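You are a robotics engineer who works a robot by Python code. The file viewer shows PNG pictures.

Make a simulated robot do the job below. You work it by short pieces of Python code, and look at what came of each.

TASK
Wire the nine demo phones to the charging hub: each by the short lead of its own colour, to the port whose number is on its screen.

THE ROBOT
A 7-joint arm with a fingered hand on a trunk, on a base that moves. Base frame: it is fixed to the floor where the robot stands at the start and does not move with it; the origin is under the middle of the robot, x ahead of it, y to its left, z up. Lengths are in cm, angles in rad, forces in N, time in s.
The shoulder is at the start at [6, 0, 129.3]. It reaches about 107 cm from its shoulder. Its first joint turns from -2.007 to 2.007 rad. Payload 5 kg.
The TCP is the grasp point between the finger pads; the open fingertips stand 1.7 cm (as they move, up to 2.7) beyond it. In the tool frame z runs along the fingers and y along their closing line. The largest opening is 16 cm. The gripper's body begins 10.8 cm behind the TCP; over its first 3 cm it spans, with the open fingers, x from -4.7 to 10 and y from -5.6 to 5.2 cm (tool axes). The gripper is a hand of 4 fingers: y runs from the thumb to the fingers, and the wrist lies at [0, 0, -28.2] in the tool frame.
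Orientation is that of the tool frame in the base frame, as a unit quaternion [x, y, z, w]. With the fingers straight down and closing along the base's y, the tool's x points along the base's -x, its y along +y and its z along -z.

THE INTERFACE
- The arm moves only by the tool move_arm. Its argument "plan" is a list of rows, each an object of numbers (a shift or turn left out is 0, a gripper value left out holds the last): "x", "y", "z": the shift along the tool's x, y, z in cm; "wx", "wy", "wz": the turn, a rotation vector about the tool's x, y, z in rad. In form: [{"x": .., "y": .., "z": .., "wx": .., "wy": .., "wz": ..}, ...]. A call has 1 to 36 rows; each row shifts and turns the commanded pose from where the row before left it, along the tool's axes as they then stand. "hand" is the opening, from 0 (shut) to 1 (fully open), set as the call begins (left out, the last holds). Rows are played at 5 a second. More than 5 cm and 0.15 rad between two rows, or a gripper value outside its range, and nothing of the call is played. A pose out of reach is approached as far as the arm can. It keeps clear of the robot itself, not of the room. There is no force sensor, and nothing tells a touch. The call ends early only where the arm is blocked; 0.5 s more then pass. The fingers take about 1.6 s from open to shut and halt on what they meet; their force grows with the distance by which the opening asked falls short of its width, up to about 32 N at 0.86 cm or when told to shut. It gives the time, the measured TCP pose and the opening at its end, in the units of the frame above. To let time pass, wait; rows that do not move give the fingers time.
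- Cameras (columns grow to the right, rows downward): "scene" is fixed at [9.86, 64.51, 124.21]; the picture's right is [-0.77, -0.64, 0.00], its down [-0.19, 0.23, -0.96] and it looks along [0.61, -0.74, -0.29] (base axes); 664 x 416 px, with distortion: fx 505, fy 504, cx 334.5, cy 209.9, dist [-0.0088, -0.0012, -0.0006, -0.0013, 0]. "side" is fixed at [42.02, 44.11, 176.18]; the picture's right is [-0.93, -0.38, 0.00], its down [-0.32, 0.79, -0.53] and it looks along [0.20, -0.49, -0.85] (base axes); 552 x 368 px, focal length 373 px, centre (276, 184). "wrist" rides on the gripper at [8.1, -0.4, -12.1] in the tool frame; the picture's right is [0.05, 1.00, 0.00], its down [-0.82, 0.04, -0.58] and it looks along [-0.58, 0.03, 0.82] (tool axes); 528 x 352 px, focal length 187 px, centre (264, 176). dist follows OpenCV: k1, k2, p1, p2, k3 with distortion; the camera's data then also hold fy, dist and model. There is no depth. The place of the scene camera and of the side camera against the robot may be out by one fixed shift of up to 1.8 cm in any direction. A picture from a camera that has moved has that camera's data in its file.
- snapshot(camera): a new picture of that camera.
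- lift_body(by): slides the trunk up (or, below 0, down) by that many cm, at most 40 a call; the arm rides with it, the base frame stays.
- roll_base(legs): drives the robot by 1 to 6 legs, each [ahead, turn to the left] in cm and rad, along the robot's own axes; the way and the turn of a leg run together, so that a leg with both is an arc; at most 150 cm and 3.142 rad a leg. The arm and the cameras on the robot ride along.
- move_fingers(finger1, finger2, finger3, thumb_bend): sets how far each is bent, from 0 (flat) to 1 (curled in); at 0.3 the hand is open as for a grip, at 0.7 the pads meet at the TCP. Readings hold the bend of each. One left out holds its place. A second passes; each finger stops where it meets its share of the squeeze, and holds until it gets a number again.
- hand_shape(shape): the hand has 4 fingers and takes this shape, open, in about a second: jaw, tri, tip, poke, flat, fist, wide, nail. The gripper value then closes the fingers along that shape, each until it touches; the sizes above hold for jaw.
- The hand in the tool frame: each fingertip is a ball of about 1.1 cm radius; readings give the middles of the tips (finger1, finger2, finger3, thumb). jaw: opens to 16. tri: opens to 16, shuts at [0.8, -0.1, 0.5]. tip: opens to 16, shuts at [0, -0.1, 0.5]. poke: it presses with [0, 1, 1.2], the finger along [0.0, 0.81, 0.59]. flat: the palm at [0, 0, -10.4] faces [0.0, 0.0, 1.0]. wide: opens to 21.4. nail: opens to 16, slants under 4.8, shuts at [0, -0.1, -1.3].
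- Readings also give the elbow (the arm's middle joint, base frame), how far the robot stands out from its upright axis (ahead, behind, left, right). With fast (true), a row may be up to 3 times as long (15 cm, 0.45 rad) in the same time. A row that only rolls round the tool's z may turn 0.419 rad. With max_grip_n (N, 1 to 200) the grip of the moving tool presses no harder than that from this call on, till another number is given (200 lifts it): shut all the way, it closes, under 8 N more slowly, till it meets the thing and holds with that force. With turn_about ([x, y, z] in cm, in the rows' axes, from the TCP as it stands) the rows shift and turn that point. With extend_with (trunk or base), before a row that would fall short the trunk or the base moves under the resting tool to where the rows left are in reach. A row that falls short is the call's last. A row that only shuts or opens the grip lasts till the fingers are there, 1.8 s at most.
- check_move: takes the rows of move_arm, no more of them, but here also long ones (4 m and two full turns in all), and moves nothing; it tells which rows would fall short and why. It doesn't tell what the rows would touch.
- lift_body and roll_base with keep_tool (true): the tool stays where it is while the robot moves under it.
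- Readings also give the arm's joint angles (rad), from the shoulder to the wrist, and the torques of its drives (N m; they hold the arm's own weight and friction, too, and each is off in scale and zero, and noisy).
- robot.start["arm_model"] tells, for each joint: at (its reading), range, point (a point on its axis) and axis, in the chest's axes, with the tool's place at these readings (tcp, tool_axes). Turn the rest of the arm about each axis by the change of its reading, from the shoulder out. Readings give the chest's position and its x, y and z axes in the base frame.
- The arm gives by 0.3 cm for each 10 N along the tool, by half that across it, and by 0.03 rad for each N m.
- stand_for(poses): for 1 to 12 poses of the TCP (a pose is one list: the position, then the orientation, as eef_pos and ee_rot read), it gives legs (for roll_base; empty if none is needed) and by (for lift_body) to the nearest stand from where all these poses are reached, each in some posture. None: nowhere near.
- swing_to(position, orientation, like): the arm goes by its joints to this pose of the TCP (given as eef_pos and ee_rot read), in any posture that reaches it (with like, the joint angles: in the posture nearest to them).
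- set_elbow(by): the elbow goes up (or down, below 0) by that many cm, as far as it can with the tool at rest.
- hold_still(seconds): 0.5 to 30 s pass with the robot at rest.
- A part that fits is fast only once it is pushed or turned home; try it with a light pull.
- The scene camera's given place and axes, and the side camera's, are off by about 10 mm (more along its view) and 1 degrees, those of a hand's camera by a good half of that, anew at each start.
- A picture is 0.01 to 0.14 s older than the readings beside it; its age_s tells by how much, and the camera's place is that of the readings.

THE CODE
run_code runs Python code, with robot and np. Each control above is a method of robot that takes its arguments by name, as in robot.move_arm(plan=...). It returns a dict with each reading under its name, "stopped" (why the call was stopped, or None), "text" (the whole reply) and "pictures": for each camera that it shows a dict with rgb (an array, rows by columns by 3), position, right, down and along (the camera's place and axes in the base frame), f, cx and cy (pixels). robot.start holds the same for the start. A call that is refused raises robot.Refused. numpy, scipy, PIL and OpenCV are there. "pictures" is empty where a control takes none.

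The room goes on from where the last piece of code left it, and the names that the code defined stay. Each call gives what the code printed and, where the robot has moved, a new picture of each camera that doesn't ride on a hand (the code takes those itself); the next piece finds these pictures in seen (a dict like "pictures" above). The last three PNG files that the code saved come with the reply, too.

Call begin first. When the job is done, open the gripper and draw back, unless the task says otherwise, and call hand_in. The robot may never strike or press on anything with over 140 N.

Request:
begin()

```text
The code runs in /workdir/runs/start0.
clock: 0.0
eef_pos: [40.28, -32.29, 124.99]
ee_rot: [0.0, 1.0, 0.0, 0.0]
gripper_width: 15.99
shape: jaw
bend: [0.3, 0.3, 0.3, 0.3]
fingertips: [[2.97, 8.88, 0.61], [0.04, 8.99, 0.64], [-3.01, 9.02, 0.65], [-0.06, -9.21, 0.34]]
joint angles: [1.454, 0.216, 0.789, 1.864, -0.545, 1.332, -2.55]
joint torques: [1.35, -16.02, 1.82, -11.6, 0.03, -0.02, -0.06]
elbow: [10.24, -10.52, 166.62]
trunk travel left (down, up): [-90.2, 8.8]
robot x, y, heading: [-0.04, -0.21, 0.001]
stands out: [46.9, 30.2, 34.5, 43.2]
chest position: [0.08, -0.01, 129.32]
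chest axes: [[1.0, 0.0, 0.0], [0.0, 1.0, 0.0], [0.0, 0.0, 1.0]]
at 0 s; pictures: scene, side
```

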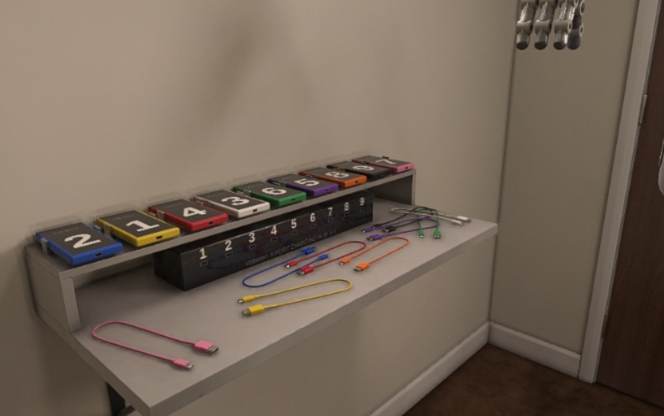

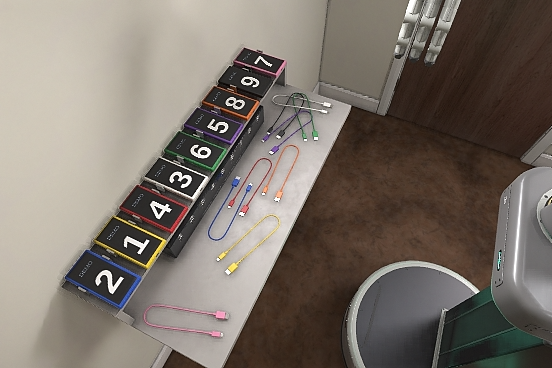

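```python
import numpy as np, cv2, json
from PIL import Image
s=robot.start
print(s.keys())
for k,v in s.items():
    if k not in('pictures',): print(k,':',v)
for k,p in s['pictures'].items():
    print(k,{a:b for a,b in p.items() if a!='rgb'})
def save(rgb,name,sc=2,box=None):
    if box: rgb=rgb[box[1]:box[3],box[0]:box[2]]
    Image.fromarray(rgb).resize((int(rgb.shape[1]*sc),int(rgb.shape[0]*sc)),Image.LANCZOS).save(name)
save(s['pictures']['scene']['rgb'],'a.png',3,(0,130,520,416))
save(s['pictures']['side']['rgb'],'b.png',4,(50,30,370,368))
w=robot.snapshot(camera='wrist')
print(w.keys())
p=w['pictures']['wrist'];print({a:b for a,b in p.items() if a!='rgb'})
save(p['rgb'],'c.png',2)
```

```text
dict_keys(['stopped', 'text', 'clock', 'eef_pos', 'ee_rot', 'gripper_width', 'shape', 'bend', 'fingertips', 'joint angles', 'joint torques', 'elbow', 'trunk travel left (down, up)', 'robot x, y, heading', 'stands out', 'chest position', 'chest axes', 'pictures', 'arm_model'])
stopped : None
text : clock: 0.0
eef_pos: [40.28, -32.29, 124.99]
ee_rot: [0.0, 1.0, 0.0, 0.0]
gripper_width: 15.99
shape: jaw
bend: [0.3, 0.3, 0.3, 0.3]
fingertips: [[2.97, 8.88, 0.61], [0.04, 8.99, 0.64], [-3.01, 9.02, 0.65], [-0.06, -9.21, 0.34]]
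joint angles: [1.454, 0.216, 0.789, 1.864, -0.545, 1.332, -2.55]
joint torques: [1.35, -16.02, 1.82, -11.6, 0.03, -0.02, -0.06]
elbow: [10.24, -10.52, 166.62]
trunk travel left (down, up): [-90.2, 8.8]
robot x, y, heading: [-0.04, -0.21, 0.001]
stands out: [46.9, 30.2, 34.5, 43.2]
chest position: [0.08, -0.01, 129.32]
chest axes: [[1.0, 0.0, 0.0], [0.0, 1.0, 0.0], [0.0, 0.0, 1.0]]
clock : 0.0
eef_pos : [40.28, -32.29, 124.99]
ee_rot : [0.0, 1.0, 0.0, 0.0]
gripper_width : 15.99
shape : jaw
bend : [0.3, 0.3, 0.3, 0.3]
fingertips : [[2.97, 8.88, 0.61], [0.04, 8.99, 0.64], [-3.01, 9.02, 0.65], [-0.06, -9.21, 0.34]]
joint angles : [1.454, 0.216, 0.789, 1.864, -0.545, 1.332, -2.55]
joint torques : [1.35, -16.02, 1.82, -11.6, 0.03, -0.02, -0.06]
elbow : [10.24, -10.52, 166.62]
trunk travel left (down, up) : [-90.2, 8.8]
robot x, y, heading : [-0.04, -0.21, 0.001]
stands out : [46.9, 30.2, 34.5, 43.2]
chest position : [0.08, -0.01, 129.32]
chest axes : [[1.0, 0.0, 0.0], [0.0, 1.0, 0.0], [0.0, 0.0, 1.0]]
arm_model : {'at': [1.45473, 0.2159, 0.78837, 1.86471, -0.54367, 1.33169, -2.54975], 'range': [[-1.95477, 1.95477], [-0.31416, 2.70526], [-2.56563, 2.56563], [0.03491, 2.56563], [-2.86234, 2.86234], [-2.86234, 2.86234], [-3.00197, 3.00197]], 'point': [[6.0, 0.0, -9.99], [6.0, 0.0, 0.01], [6.28, -2.47, 11.34], [10.06, -10.61, 37.2], [20.4, -18.57, 35.34], [40.27, -32.32, 23.92], [40.27, -32.33, 16.92]], 'axis': [[0.0, 0.0, -1.0], [0.9933, 0.1158, 0.0], [0.0248, -0.2128, 0.9768], [0.62, 0.7698, 0.152], [0.7434, -0.5144, -0.4275], [0.7188, 0.4825, -0.5004], [0.0, -0.0005, -1.0]], 'slides': [False, False, False, False, False, False, False], 'tcp': [40.27, -32.34, -4.26], 'tool_axes': [[-1.0, 0.0005, 0.0], [0.0005, 1.0, -0.0005], [0.0, -0.0005, -1.0]]}
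scene {'position': array([  9.86,  64.51, 124.21]), 'right': array([-0.7715, -0.6362,  0.    ]), 'down': array([-0.1862,  0.2259, -0.9562]), 'along': array([ 0.6083, -0.7377, -0.2927]), 'f': 505.0, 'cx': 334.5, 'cy': 209.9, 'fy': 504.0, 'dist': array([-0.0088, -0.0012, -0.0006, -0.0013,  0.    ]), 'model': 'radial', 'age_s': 0.131}
wrist {'position': array([ 32.12, -32.69, 137.12]), 'right': array([-0.0513,  0.9987, -0.0017]), 'down': array([0.8154, 0.0429, 0.5774]), 'along': array([ 0.5766,  0.0283, -0.8165]), 'f': 187.4, 'cx': 264.0, 'cy': 176.0, 'age_s': 0.134}
side {'position': array([ 42.02,  44.11, 176.18]), 'right': array([-0.9267, -0.3757,  0.    ]), 'down': array([-0.3196,  0.7883, -0.5258]), 'along': array([ 0.1976, -0.4873, -0.8506]), 'f': 373.3, 'cx': 276.0, 'cy': 184.0, 'age_s': 0.118}
dict_keys(['stopped', 'text', 'taken', 'pictures'])
{'position': array([ 32.12, -32.69, 137.12]), 'right': array([-0.0513,  0.9987, -0.0017]), 'down': array([0.8154, 0.0429, 0.5774]), 'along': array([ 0.5766,  0.0283, -0.8165]), 'f': 187.4, 'cx': 264.0, 'cy': 176.0, 'age_s': 0.134}
at 0 s; pictures: a.png, b.png, c.png
```

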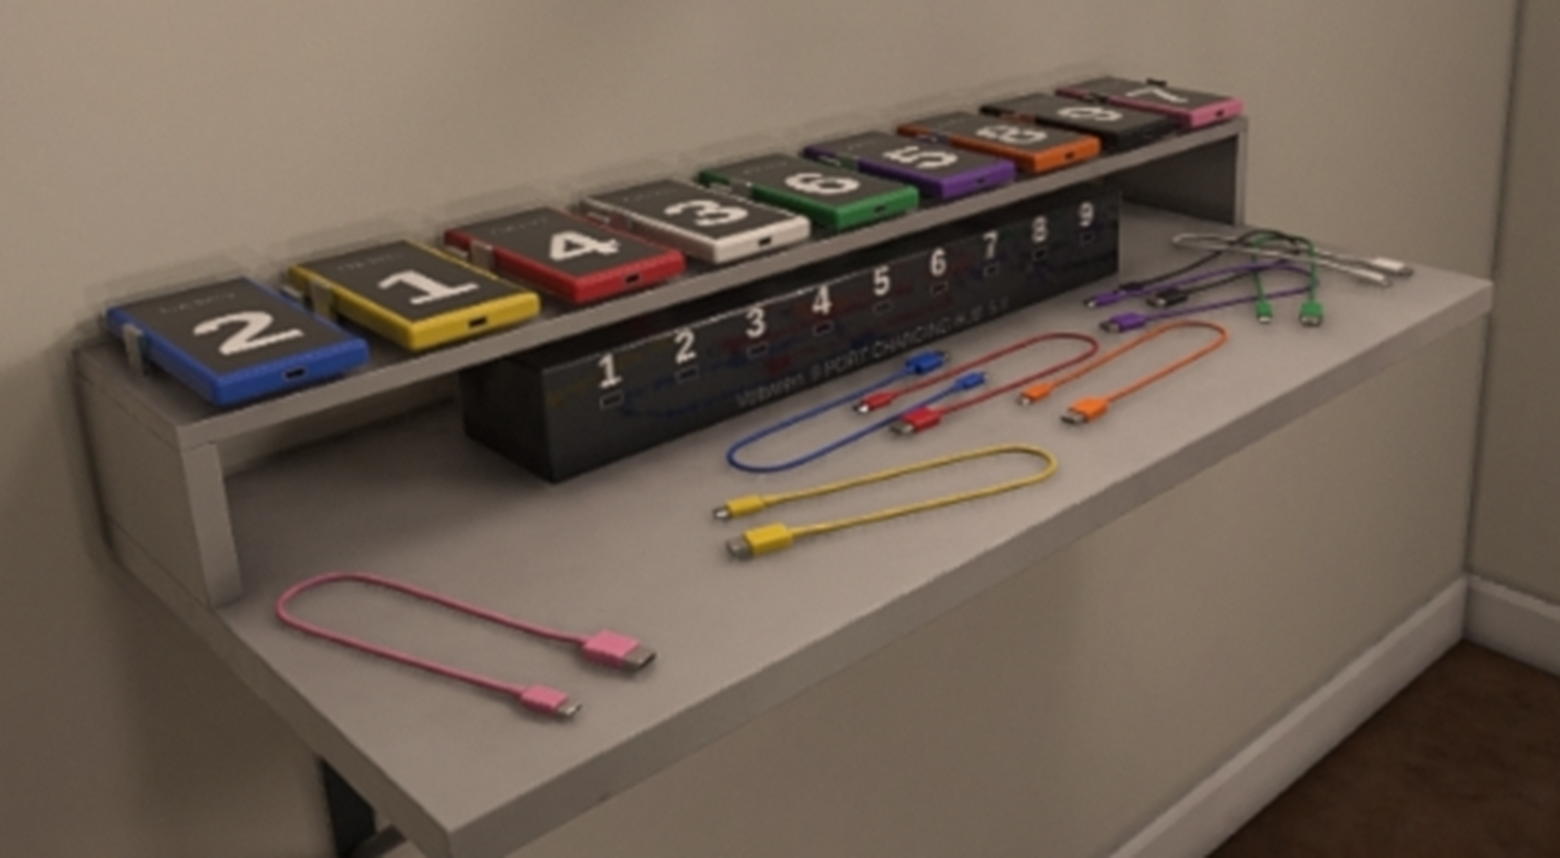

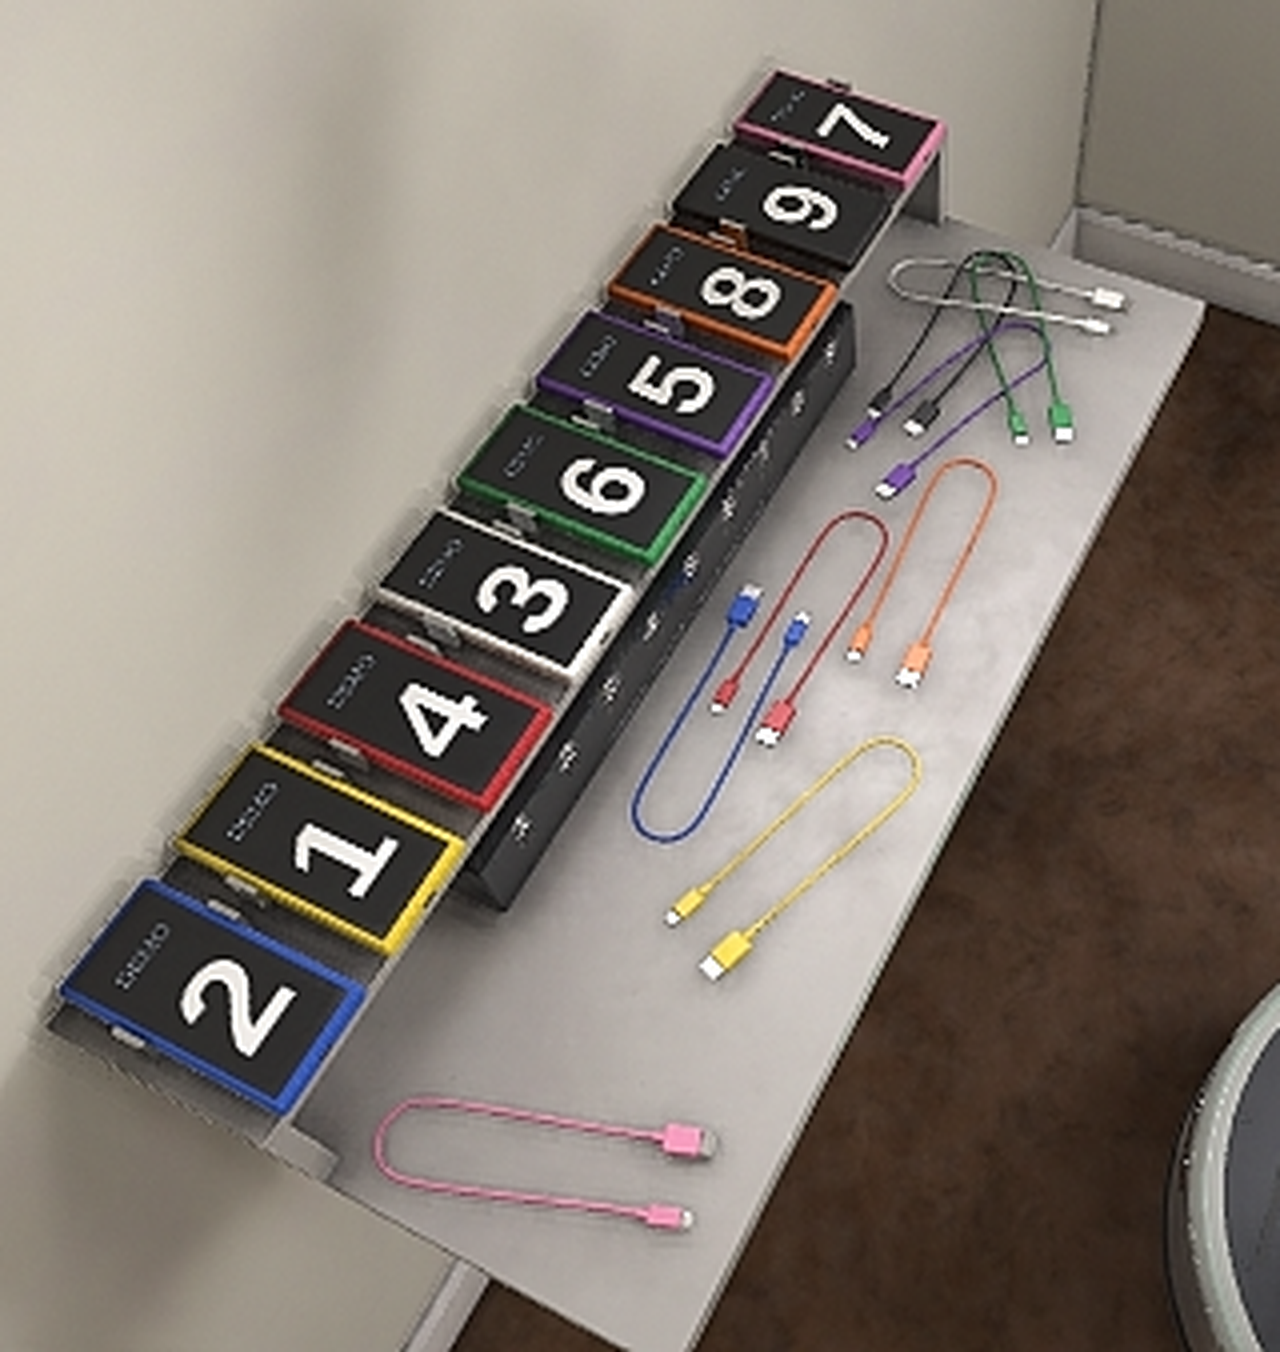

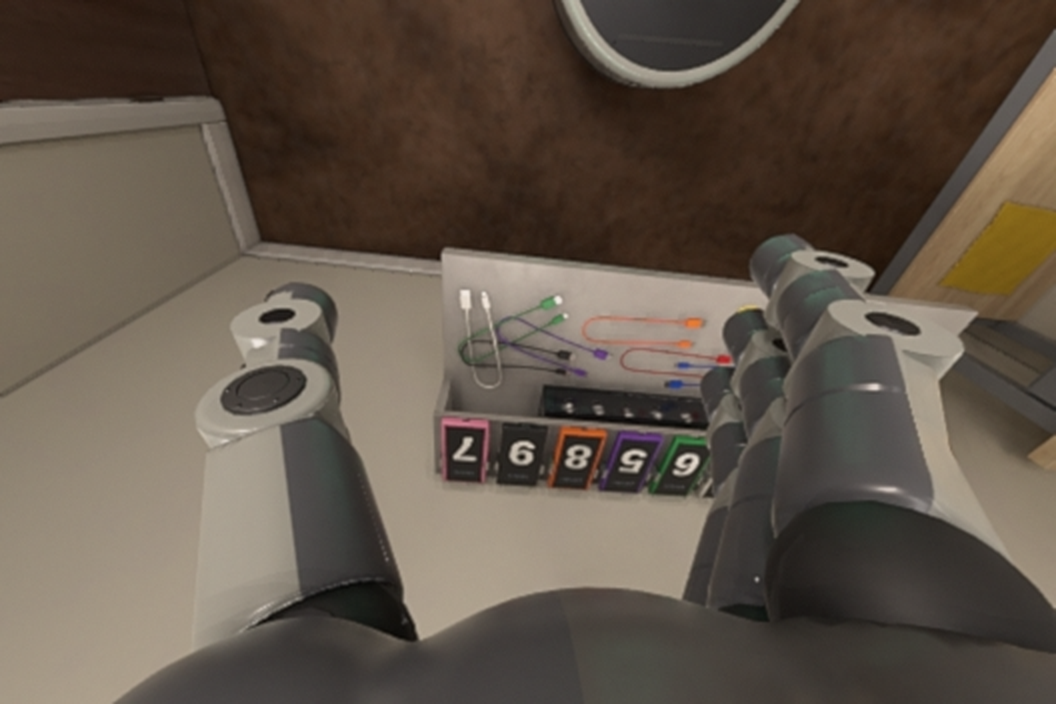

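```python
from scipy.spatial.transform import Rotation as Rot
def ray(p,u,v):
    x=(u-p['cx'])/p['f']; y=(v-p['cy'])/p.get('fy',p['f'])
    if 'dist' in p:
        K=np.array([[p['f'],0,p['cx']],[0,p['fy'],p['cy']],[0,0,1]])
        x,y=cv2.undistortPoints(np.array([[[u,v]]],float),K,np.array(p['dist']))[0,0]
    d=p['along']+x*p['right']+y*p['down']
    return np.array(p['position'],float),d/np.linalg.norm(d)
def proj(p,X):
    X=np.array(X,float)-p['position']
    z=X@p['along']
    return np.stack([p['cx']+p['f']*(X@p['right'])/z,p['cy']+p.get('fy',p['f'])*(X@p['down'])/z],-1)
def tri(rs):
    A=np.zeros((3,3));b=np.zeros(3)
    for o,d in rs:
        M=np.eye(3)-np.outer(d,d);A+=M;b+=M@o
    X=np.linalg.solve(A,b)
    return X,[float(np.linalg.norm(np.cross(X-o,d))) for o,d in rs]
def onz(p,u,v,z):
    o,d=ray(p,u,v);return o+d*(z-o[2])/d[2]
S0=s['pictures']['scene'];D0=s['pictures']['side'];W0=p
sc=lambda u,v:ray(S0,u/3,v/3+130)
sd=lambda u,v:ray(D0,u/4+50,v/4+30)
wr=lambda u,v:ray(W0,u/2,v/2)
np.set_printoptions(precision=2,suppress=True,linewidth=150)
print('table far front',tri([sc(1492,283),sd(1205,303),wr(443,250)]))
print('pink A',tri([sc(612,648),sd(683,1140)]))
print('pink C',tri([sc(545,698),sd(665,1215)]))
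print('yel A',tri([sc(768,540),sd(732,950)]))
print('or A',tri([sc(1092,408),sd(915,660),wr(692,323)]))
print('hub bottom left',tri([sc(553,482),sd(503,912)]))
print('hub port1',tri([sc(611,400),sd(527,832)]))
print('blue phone FL top',tri([sc(218,380),sd(283,1108)]))
print('blue phone FR top',tri([sc(366,342),sd(362,990)]))
print('pink phone FR top',tri([sc(1242,100),sd(945,125),wr(443,420)]))
print('pink phone BR top',tri([sc(1108,77),sd(777,70),wr(446,481)]))
```

```text
table far front (array([ 51.  , -43.54,  87.16]), [0.3410825975399515, 0.37777123629762444, 0.10530720362722408])
pink A (array([60.93, 30.45, 87.2 ]), [0.39767706555782356, 0.397677065557834])
pink C (array([60.09, 34.48, 87.08]), [0.3795448249360558, 0.37954482493605807])
yel A (array([63.21, 19.17, 87.09]), [0.3844228535520253, 0.38442285355203915])
or A (array([60.83, -5.19, 86.45]), [0.6490193211964284, 0.8184188042078562, 0.37057532914309754])
hub bottom left (array([77.52, 22.2 , 87.  ]), [0.5031692284374668, 0.5031692284374859])
hub port1 (array([77.37, 18.03, 90.58]), [0.4351484389644712, 0.4351484389644495])
blue phone FL top (array([78.31, 38.27, 97.97]), [0.43362573533422444, 0.4336257353342204])
blue phone FR top (array([77.94, 31.44, 97.89]), [0.5056115530362592, 0.5056115530362456])
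pink phone FR top (array([ 73.37, -43.25,  98.11]), [0.4870158089965454, 0.6162738106980815, 0.608466285120642])
pink phone BR top (array([ 87.83, -43.98,  98.24]), [0.5735398588335865, 0.7113617338434306, 0.6004432945292271])
at 0 s; pictures: none, as the robot has not moved
```

```python
import datetime
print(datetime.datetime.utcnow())
r=robot.hand_shape(shape='nail');print(r['text'])
ims=[robot.snapshot(camera='wrist')['pictures']['wrist']['rgb']]
for h in (0.3,0.15,0.0):
    r=robot.move_arm(plan=[{}]*4,hand=h)
    print(h,r['gripper_width'],r['bend'],r['fingertips'],r['pictures'].keys())
    ims.append(robot.snapshot(camera='wrist')['pictures']['wrist']['rgb'])
save(np.vstack([np.hstack(ims[:2]),np.hstack(ims[2:])]),'a.png',1.5)
print(r['text'])
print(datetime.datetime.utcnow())
```

```text
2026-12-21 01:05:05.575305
clock: 0.9
eef_pos: [40.28, -32.3, 124.99]
ee_rot: [0.0, 1.0, 0.0, 0.0]
gripper_width: 15.99
shape: nail
bend: [0.02, 0.3, 0.02, 0.25]
fingertips: [[3.09, 12.33, -1.37], [0.04, 8.99, 0.64], [-2.95, 12.38, -1.36], [0.02, -9.23, 0.43]]
joint angles: [1.456, 0.216, 0.789, 1.864, -0.543, 1.332, -2.55]
joint torques: [1.45, -15.96, 1.91, -11.6, 0.09, 0.09, -0.07]
elbow: [10.24, -10.52, 166.62]
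trunk travel left (down, up): [-90.2, 8.8]
robot x, y, heading: [-0.04, -0.21, 0.001]
stands out: [46.9, 30.2, 34.5, 43.2]
chest position: [0.08, -0.02, 129.32]
chest axes: [[1.0, 0.0, 0.0], [0.0, 1.0, 0.0001], [0.0, -0.0001, 1.0]]
0.3 4.85 [0.03, 0.62, 0.03, 0.46] [[3.02, 12.18, -1.19], [0.0, 3.5, -1.18], [-3.02, 12.2, -1.09], [-0.04, -3.6, -1.35]] dict_keys([])
0.15 2.31 [0.01, 0.7, 0.01, 0.54] [[3.05, 12.46, -1.49], [0.0, 2.32, -1.15], [-3.02, 12.45, -1.56], [0.0, -2.37, -1.44]] dict_keys([])
0.0 0.01 [0.14, 0.76, 0.14, 0.86] [[3.02, 11.02, -0.35], [0.06, 0.55, -1.24], [-3.01, 10.99, -0.29], [-0.02, -1.09, -1.5]] dict_keys([])
clock: 8.0
eef_pos: [40.28, -32.3, 124.99]
ee_rot: [0.0, 1.0, 0.0, 0.0]
gripper_width: 0.01
shape: nail
bend: [0.14, 0.76, 0.14, 0.86]
fingertips: [[3.02, 11.02, -0.35], [0.06, 0.55, -1.24], [-3.01, 10.99, -0.29], [-0.02, -1.09, -1.5]]
joint angles: [1.454, 0.216, 0.789, 1.864, -0.545, 1.332, -2.55]
joint torques: [1.4, -16.01, 2.04, -11.69, -0.02, 0.03, -0.11]
elbow: [10.24, -10.52, 166.62]
joints allow a turn about the tool's z of: [5.585, -0.698]
trunk travel left (down, up): [-90.2, 8.8]
robot x, y, heading: [-0.04, -0.21, 0.001]
stands out: [46.9, 30.2, 34.5, 40.4]
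chest position: [0.08, -0.02, 129.32]
chest axes: [[1.0, 0.0, 0.0], [0.0, 1.0, 0.0001], [0.0, -0.0001, 1.0]]
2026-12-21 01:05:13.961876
at 8 s; pictures: scene, side, a.png
```

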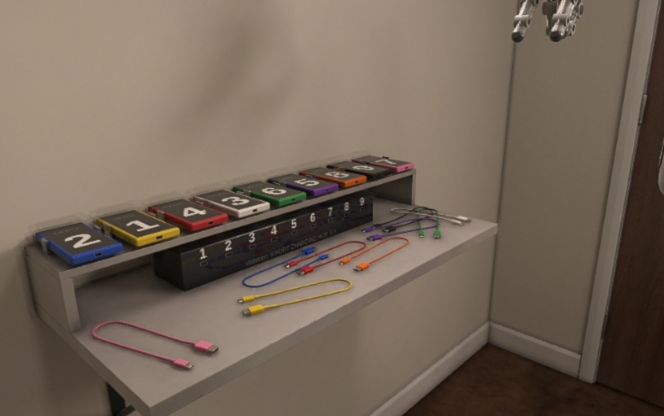

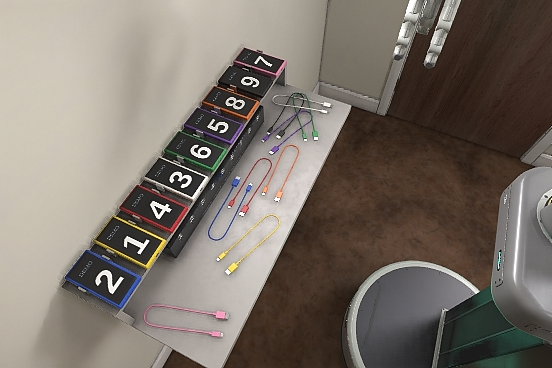

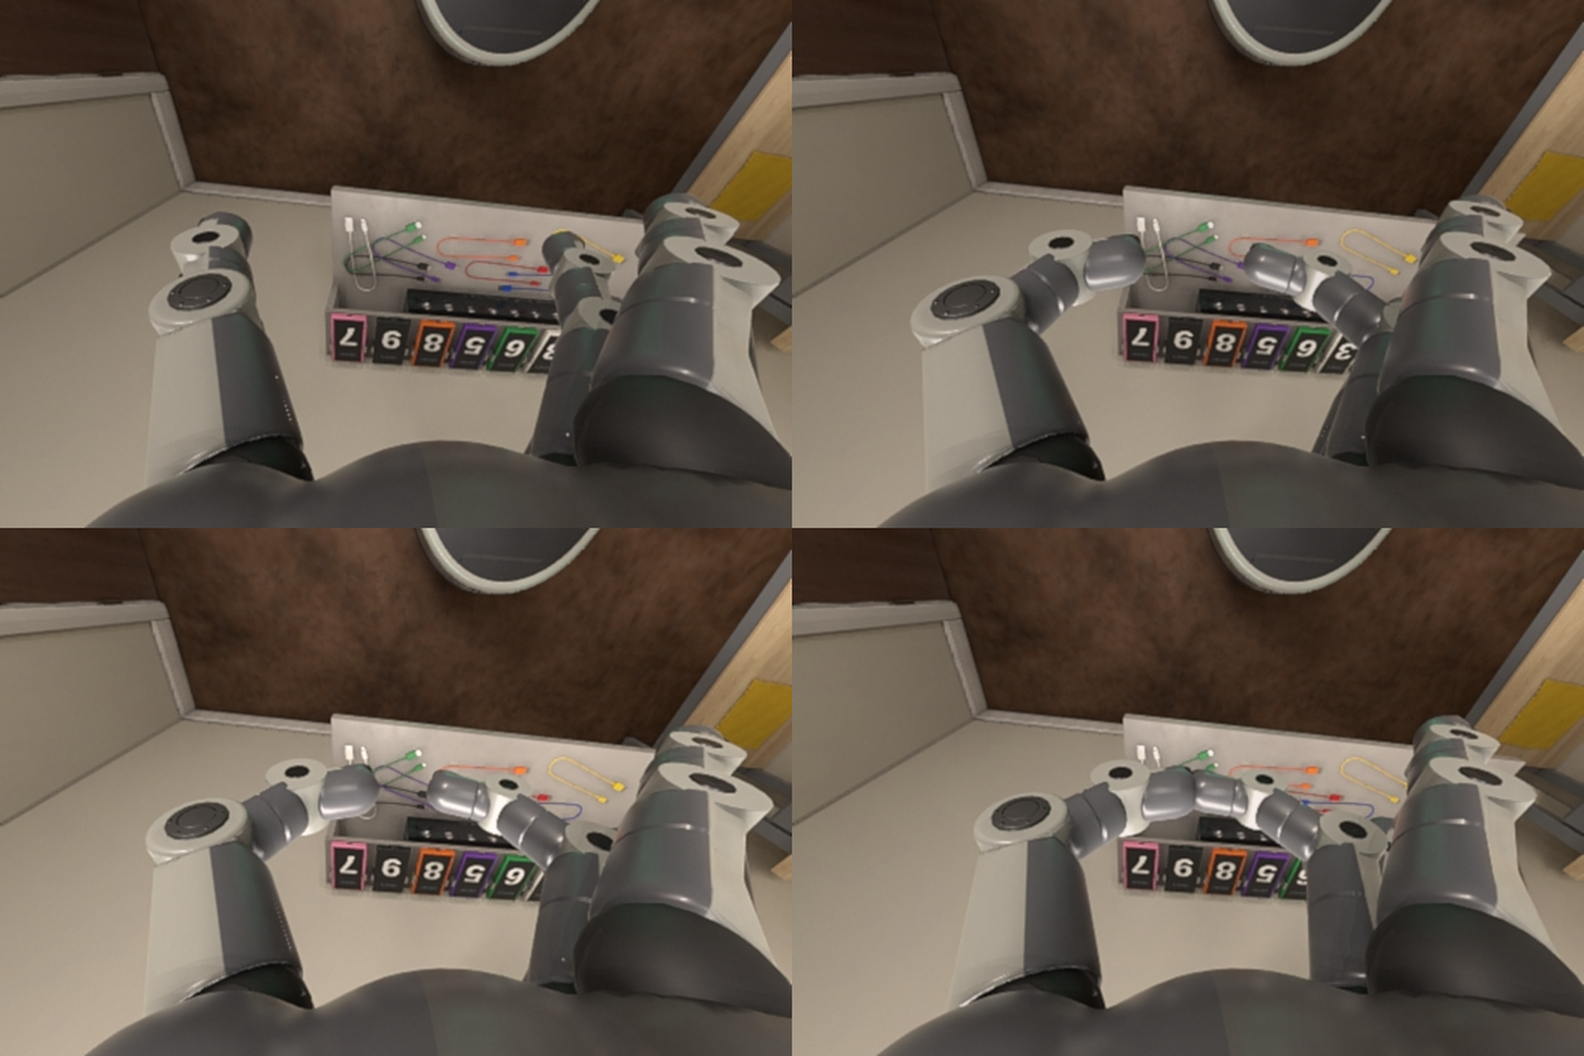

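```python
last={'r':r}
def upd(r):
    last['r']=r
    if r.get('stopped'): print('STOPPED:',r['stopped'])
    return r
def pose():
    r=last['r'];return np.array(r['eef_pos'],float),Rot.from_quat(r['ee_rot'])
def rows_to(P,Rt,P0=None,R0=None,step=4.0,rstep=0.13,nmin=1):
    if P0 is None: P0,R0=pose()
    P=np.array(P,float)
    rv=(R0.inv()*Rt).as_rotvec()
    n=int(max(nmin,np.ceil(np.linalg.norm(P-P0)/step),np.ceil(np.linalg.norm(rv)/rstep)))
    rows=[];Rc=R0
    for i in range(n):
        d=Rc.inv().apply((P-P0)/n);w=rv/n
        rows.append(dict(x=float(d[0]),y=float(d[1]),z=float(d[2]),wx=float(w[0]),wy=float(w[1]),wz=float(w[2])))
        Rc=Rc*Rot.from_rotvec(w)
    return rows
def wshot():
    p=robot.snapshot(camera='wrist')['pictures']['wrist'];p=dict(p);p['tcp'],p['R']=pose();p['tips']=np.array(last['r']['fingertips']);return p
def shot(c): return robot.snapshot(camera=c)['pictures'][c]
r=upd(robot.move_arm(plan=[{}]*3,hand=0.1))
print(r['bend'],r['fingertips'])
ims=[]
for b in (0.0,0.4,0.6,0.8,0.9,1.0):
    r=upd(robot.move_fingers(finger3=b))
    print(b,r['bend'],r['fingertips'],r['gripper_width'],r['shape'])
    if b in(0.6,1.0): ims.append(wshot()['rgb'])
r=upd(robot.move_fingers(finger1=1.0))
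print(r['bend'],r['fingertips'],r['gripper_width'],r['shape']);ims.append(wshot()['rgb'])
r=upd(robot.move_fingers(finger1=0.0,finger3=0.0))
print(r['bend'],r['fingertips'],r['gripper_width'],r['shape']);ims.append(wshot()['rgb'])
save(np.vstack([np.hstack(ims[:2]),np.hstack(ims[2:])]),'a.png',1.5)
```

```text
[0.01, 0.71, 0.01, 0.57] [[3.04, 12.45, -1.49], [-0.02, 1.8, -1.14], [-3.05, 12.49, -1.51], [0.02, -2.14, -1.35]]
0.0 [0.01, 0.71, 0.0, 0.57] [[3.04, 12.45, -1.49], [-0.02, 1.8, -1.14], [-3.03, 12.56, -1.58], [0.02, -2.14, -1.35]] 13.37 fingers
0.4 [0.01, 0.71, 0.3, 0.57] [[3.04, 12.45, -1.49], [-0.02, 1.8, -1.14], [-3.06, 9.18, 0.53], [0.02, -2.14, -1.35]] 13.37 fingers
0.6 [0.01, 0.71, 0.56, 0.57] [[3.04, 12.45, -1.49], [-0.02, 1.8, -1.14], [-3.02, 3.72, 0.91], [0.02, -2.14, -1.35]] 13.37 fingers
0.8 [0.01, 0.71, 0.79, 0.53] [[3.04, 12.45, -1.49], [-0.02, 1.8, -1.14], [-2.95, -0.62, -0.93], [0.07, -1.98, -1.32]] 13.36 fingers
0.9 [0.01, 0.71, 0.89, 0.53] [[3.04, 12.45, -1.49], [-0.02, 1.8, -1.14], [-3.0, -2.14, -2.99], [0.07, -1.98, -1.32]] 13.36 fingers
1.0 [0.01, 0.71, 1.0, 0.57] [[3.04, 12.45, -1.49], [-0.02, 1.8, -1.14], [-3.09, -2.44, -5.18], [0.07, -1.98, -1.32]] 13.35 fingers
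[0.37, 0.71, 1.0, 0.54] [[2.98, 7.36, 1.43], [-0.02, 1.8, -1.14], [-3.09, -2.44, -5.18], [0.09, -2.02, -1.18]] 8.77 fingers
[0.08, 0.71, 0.78, 0.53] [[2.98, 11.74, -0.82], [-0.02, 1.8, -1.14], [-3.1, 0.32, -1.51], [-0.02, -2.0, -1.48]] 12.55 fingers
at 19 s; pictures: scene, side, a.png
```

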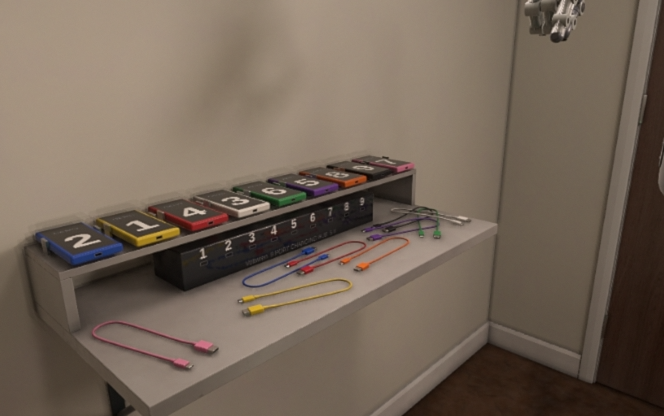

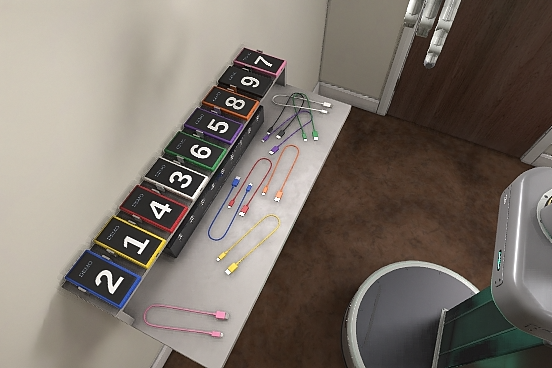

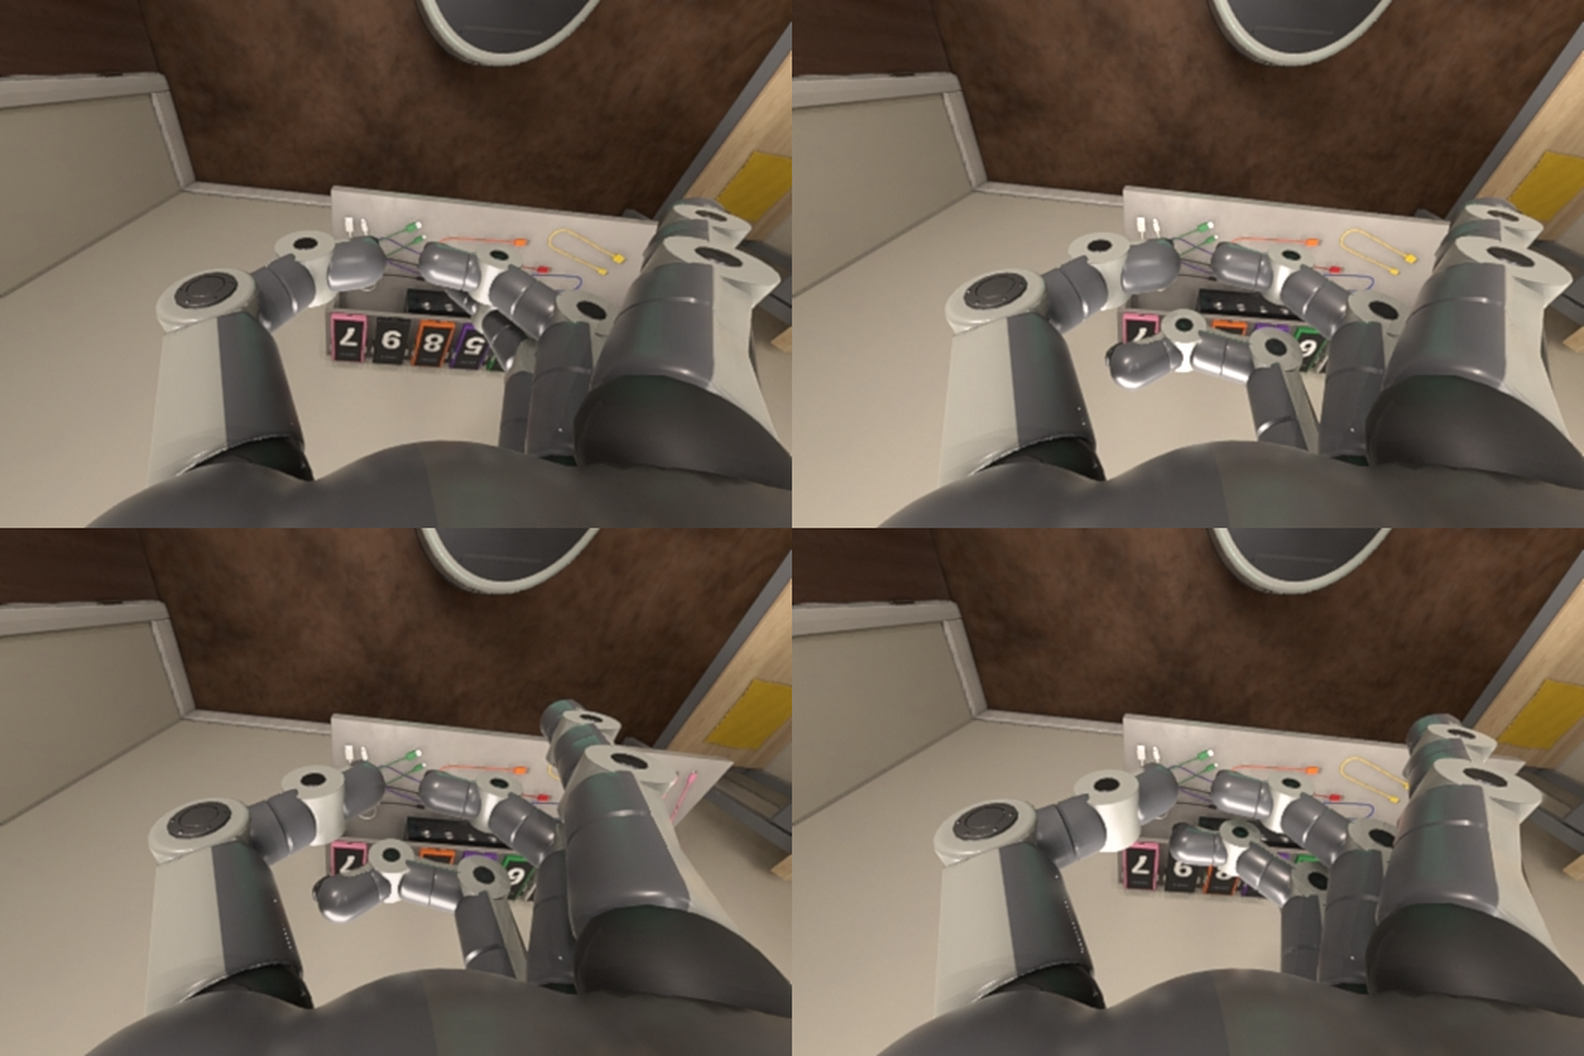

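```python
def RT(yaw,a,b=0.0):
    # yaw: direction of 'forward' (deg); a: tilt (deg), fingers lean forward, camera behind; b: roll about forward (deg)
    yaw,a,b=np.radians([yaw,a,b])
    z=np.array([np.sin(a),0,-np.cos(a)]);y=np.array([0,1.,0]);x=np.cross(y,z)
    return Rot.from_euler('z',yaw)*Rot.from_euler('x',b)*Rot.from_matrix(np.stack([x,y,z],1))
def play(rows,**kw):
    for i in range(0,len(rows),36):
        r=upd(robot.move_arm(plan=rows[i:i+36],**kw))
        if r.get('stopped'): return r
    return r
def goto(P,Rt=None,step=4.0,rstep=0.13,nmin=1,verbose=False,**kw):
    if Rt is None: Rt=pose()[1]
    r=play(rows_to(P,Rt,step=step,rstep=rstep,nmin=nmin),**kw)
    p,R=pose()
    e=p-np.array(P);er=(R*Rt.inv()).as_rotvec()
    if verbose or np.linalg.norm(e)>0.5: print('at',p,'err',e,'rot err(deg)',np.degrees(er),'q',r['joint angles'])
    return r
r=upd(robot.hand_shape(shape='wide'))
r=upd(robot.hold_still(seconds=1))
print(r['fingertips'])
SV=[]
goto([52,-30,112],RT(-3.5,-15),verbose=True);SV.append(wshot())
goto([54,-30,103],RT(-3.5,-15),verbose=True);SV.append(wshot())
goto([55,-12,103],RT(-3.5,-15),verbose=True);SV.append(wshot())
save(SV[1]['rgb'],'a.png',2.5);save(SV[2]['rgb'],'b.png',2.5)
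print(last['r']['text'])
```

```text
[[3.05, 11.86, -1.2], [-0.03, 11.88, -1.09], [-2.93, 11.77, -1.1], [-0.02, -12.01, -1.68]]
at [ 51.98 -29.99 112.16] err [-0.02  0.01  0.16] rot err(deg) [-0.02  0.29 -0.19] q [0.925, 0.731, 0.602, 1.51, -0.955, 1.557, -2.159]
at [ 54.13 -30.25 102.9 ] err [ 0.13 -0.25 -0.1 ] rot err(deg) [ 0.11  0.06 -0.1 ] q [0.881, 0.908, 0.578, 1.459, -0.988, 1.426, -2.054]
at [ 54.7  -11.89 102.82] err [-0.3   0.11 -0.18] rot err(deg) [-0.19 -0.05  0.29] q [0.703, 0.815, 0.668, 1.705, -0.923, 1.299, -1.674]
clock: 24.9
eef_pos: [54.7, -11.89, 102.82]
ee_rot: [0.028, 0.991, 0.002, -0.13]
gripper_width: 21.23
shape: wide
bend: [0.07, 0.08, 0.09, 0.0]
fingertips: [[3.05, 11.86, -1.2], [-0.03, 11.88, -1.09], [-2.93, 11.77, -1.1], [-0.02, -12.01, -1.68]]
joint angles: [0.703, 0.815, 0.668, 1.705, -0.923, 1.299, -1.674]
joint torques: [1.57, -26.64, 6.47, -7.84, 0.25, 0.53, -0.16]
elbow: [30.71, -17.5, 153.63]
joints allow a turn about the tool's z of: [6.283, -1.396]
trunk travel left (down, up): [-90.2, 8.8]
robot x, y, heading: [-0.04, -0.21, 0.001]
stands out: [67.9, 30.2, 34.5, 34.5]
chest position: [0.07, 0.0, 129.18]
chest axes: [[1.0, -0.0001, -0.0001], [0.0001, 1.0, 0.0], [0.0001, 0.0, 1.0]]
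at 25 s; pictures: scene, side, a.png, b.png
```

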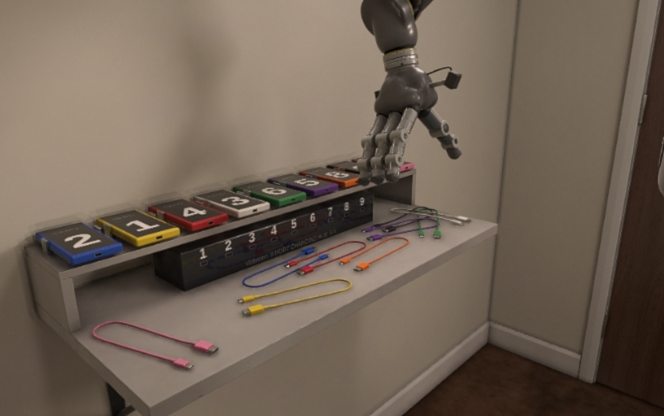

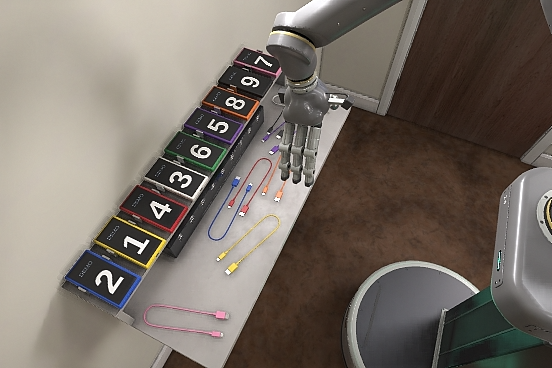

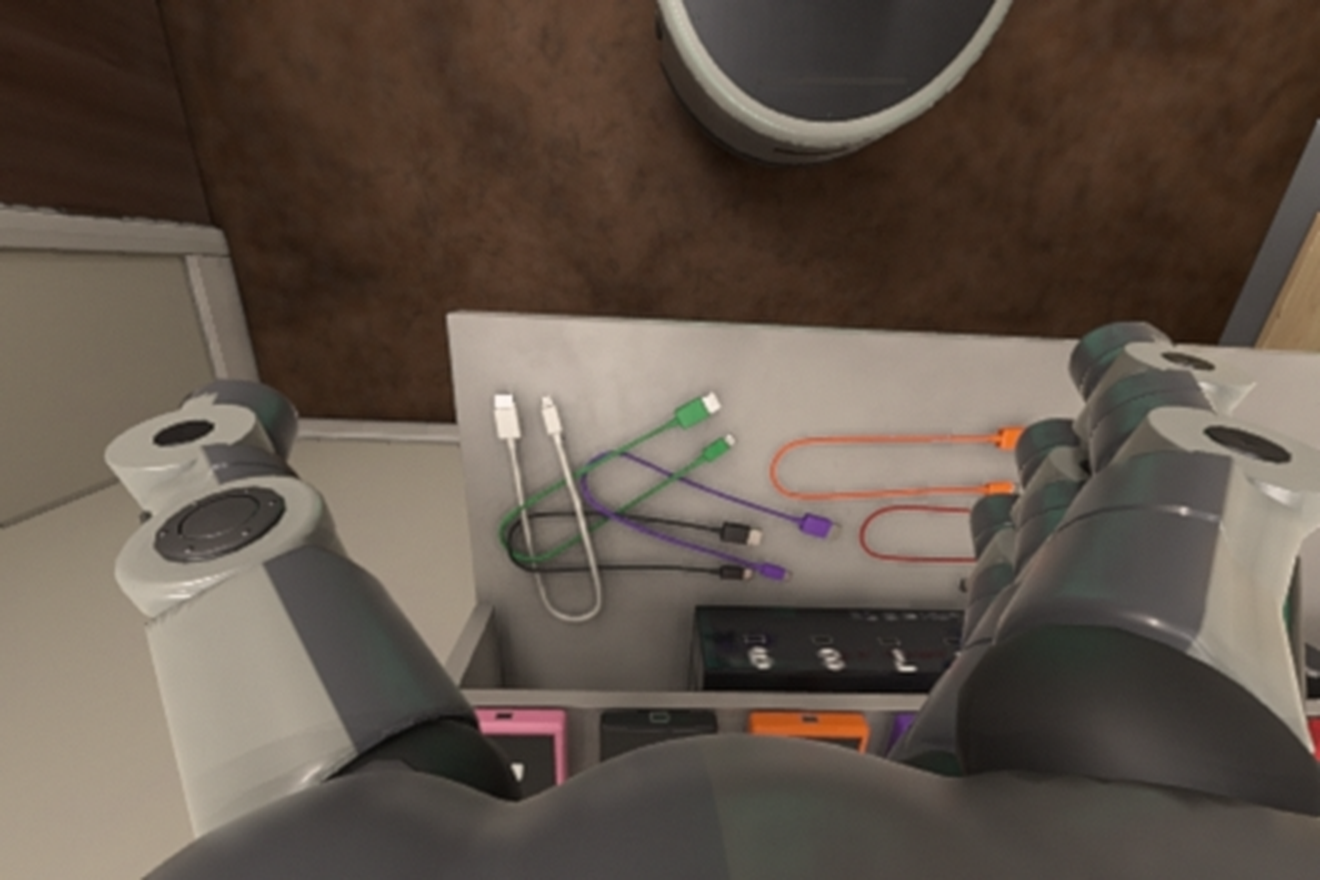

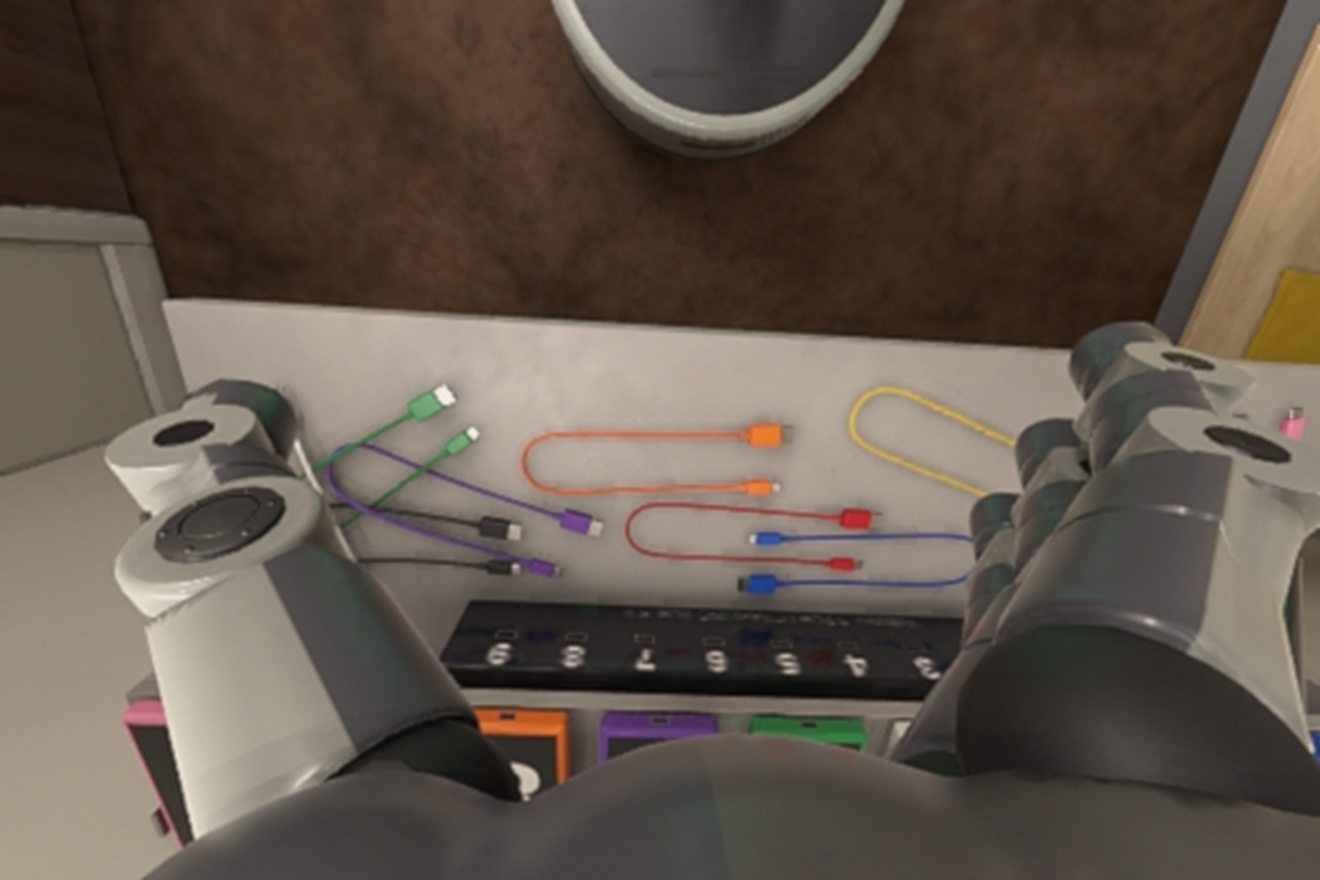

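```python
cmd={}
cmd['P'],cmd['R']=pose()
def goto(P,Rt=None,step=4.0,rstep=0.13,nmin=1,verbose=False,pad=0,**kw):
    if Rt is None: Rt=cmd['R']
    P=np.array(P,float)
    rows=rows_to(P,Rt,cmd['P'],cmd['R'],step=step,rstep=rstep,nmin=nmin)+[{}]*pad
    r=play(rows,**kw)
    p,R=pose()
    e=p-P;er=(R*Rt.inv()).as_rotvec()
    if r.get('stopped'):
        cmd['P'],cmd['R']=p,R
    else:
        cmd['P'],cmd['R']=P,Rt
    if verbose or np.linalg.norm(e)>0.6: print('at',p,'err',e,'rot err(deg)',np.degrees(er),'q',r['joint angles'])
    return r
goto([56,8,103],RT(-3.5,-15),verbose=True);SV.append(wshot())
goto([58,28,103],RT(-3.5,-15),verbose=True);SV.append(wshot())
goto([66,25,106],RT(-3.5,10),verbose=True);SV.append(wshot())
goto([66,12,100],RT(-3.5,30),verbose=True);SV.append(wshot())
goto([69,12,94],RT(-3.5,40),verbose=True);SV.append(wshot())
save(SV[4]['rgb'],'a.png',2.5);save(SV[6]['rgb'],'b.png',2.5);save(SV[7]['rgb'],'c.png',2.5)
```

```text
at [ 56.2    7.86 103.12] err [ 0.2  -0.14  0.12] rot err(deg) [-0.14 -0.5  -0.07] q [0.41, 0.852, 0.75, 1.689, -0.897, 1.297, -1.328]
at [ 58.08  28.23 103.1 ] err [0.08 0.23 0.1 ] rot err(deg) [-0.25 -0.39 -0.05] q [0.005, 1.005, 0.742, 1.37, -0.915, 1.431, -1.143]
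at [ 66.11  25.14 106.14] err [0.11 0.14 0.14] rot err(deg) [-0.06 -0.1   0.16] q [0.033, 0.819, 0.679, 1.566, -1.042, 1.014, -0.84]
at [ 65.99  12.36 100.12] err [-0.01  0.36  0.12] rot err(deg) [ 0.22 -0.05 -0.  ] q [-0.012, 0.668, 0.311, 2.026, -1.824, 0.375, 0.257]
at [69.17 12.11 94.27] err [0.17 0.11 0.27] rot err(deg) [-0.04  0.12 -0.05] q [0.068, 0.895, 0.403, 1.995, -2.545, 0.686, 0.698]
at 31 s; pictures: scene, side, a.png, b.png, c.png
```

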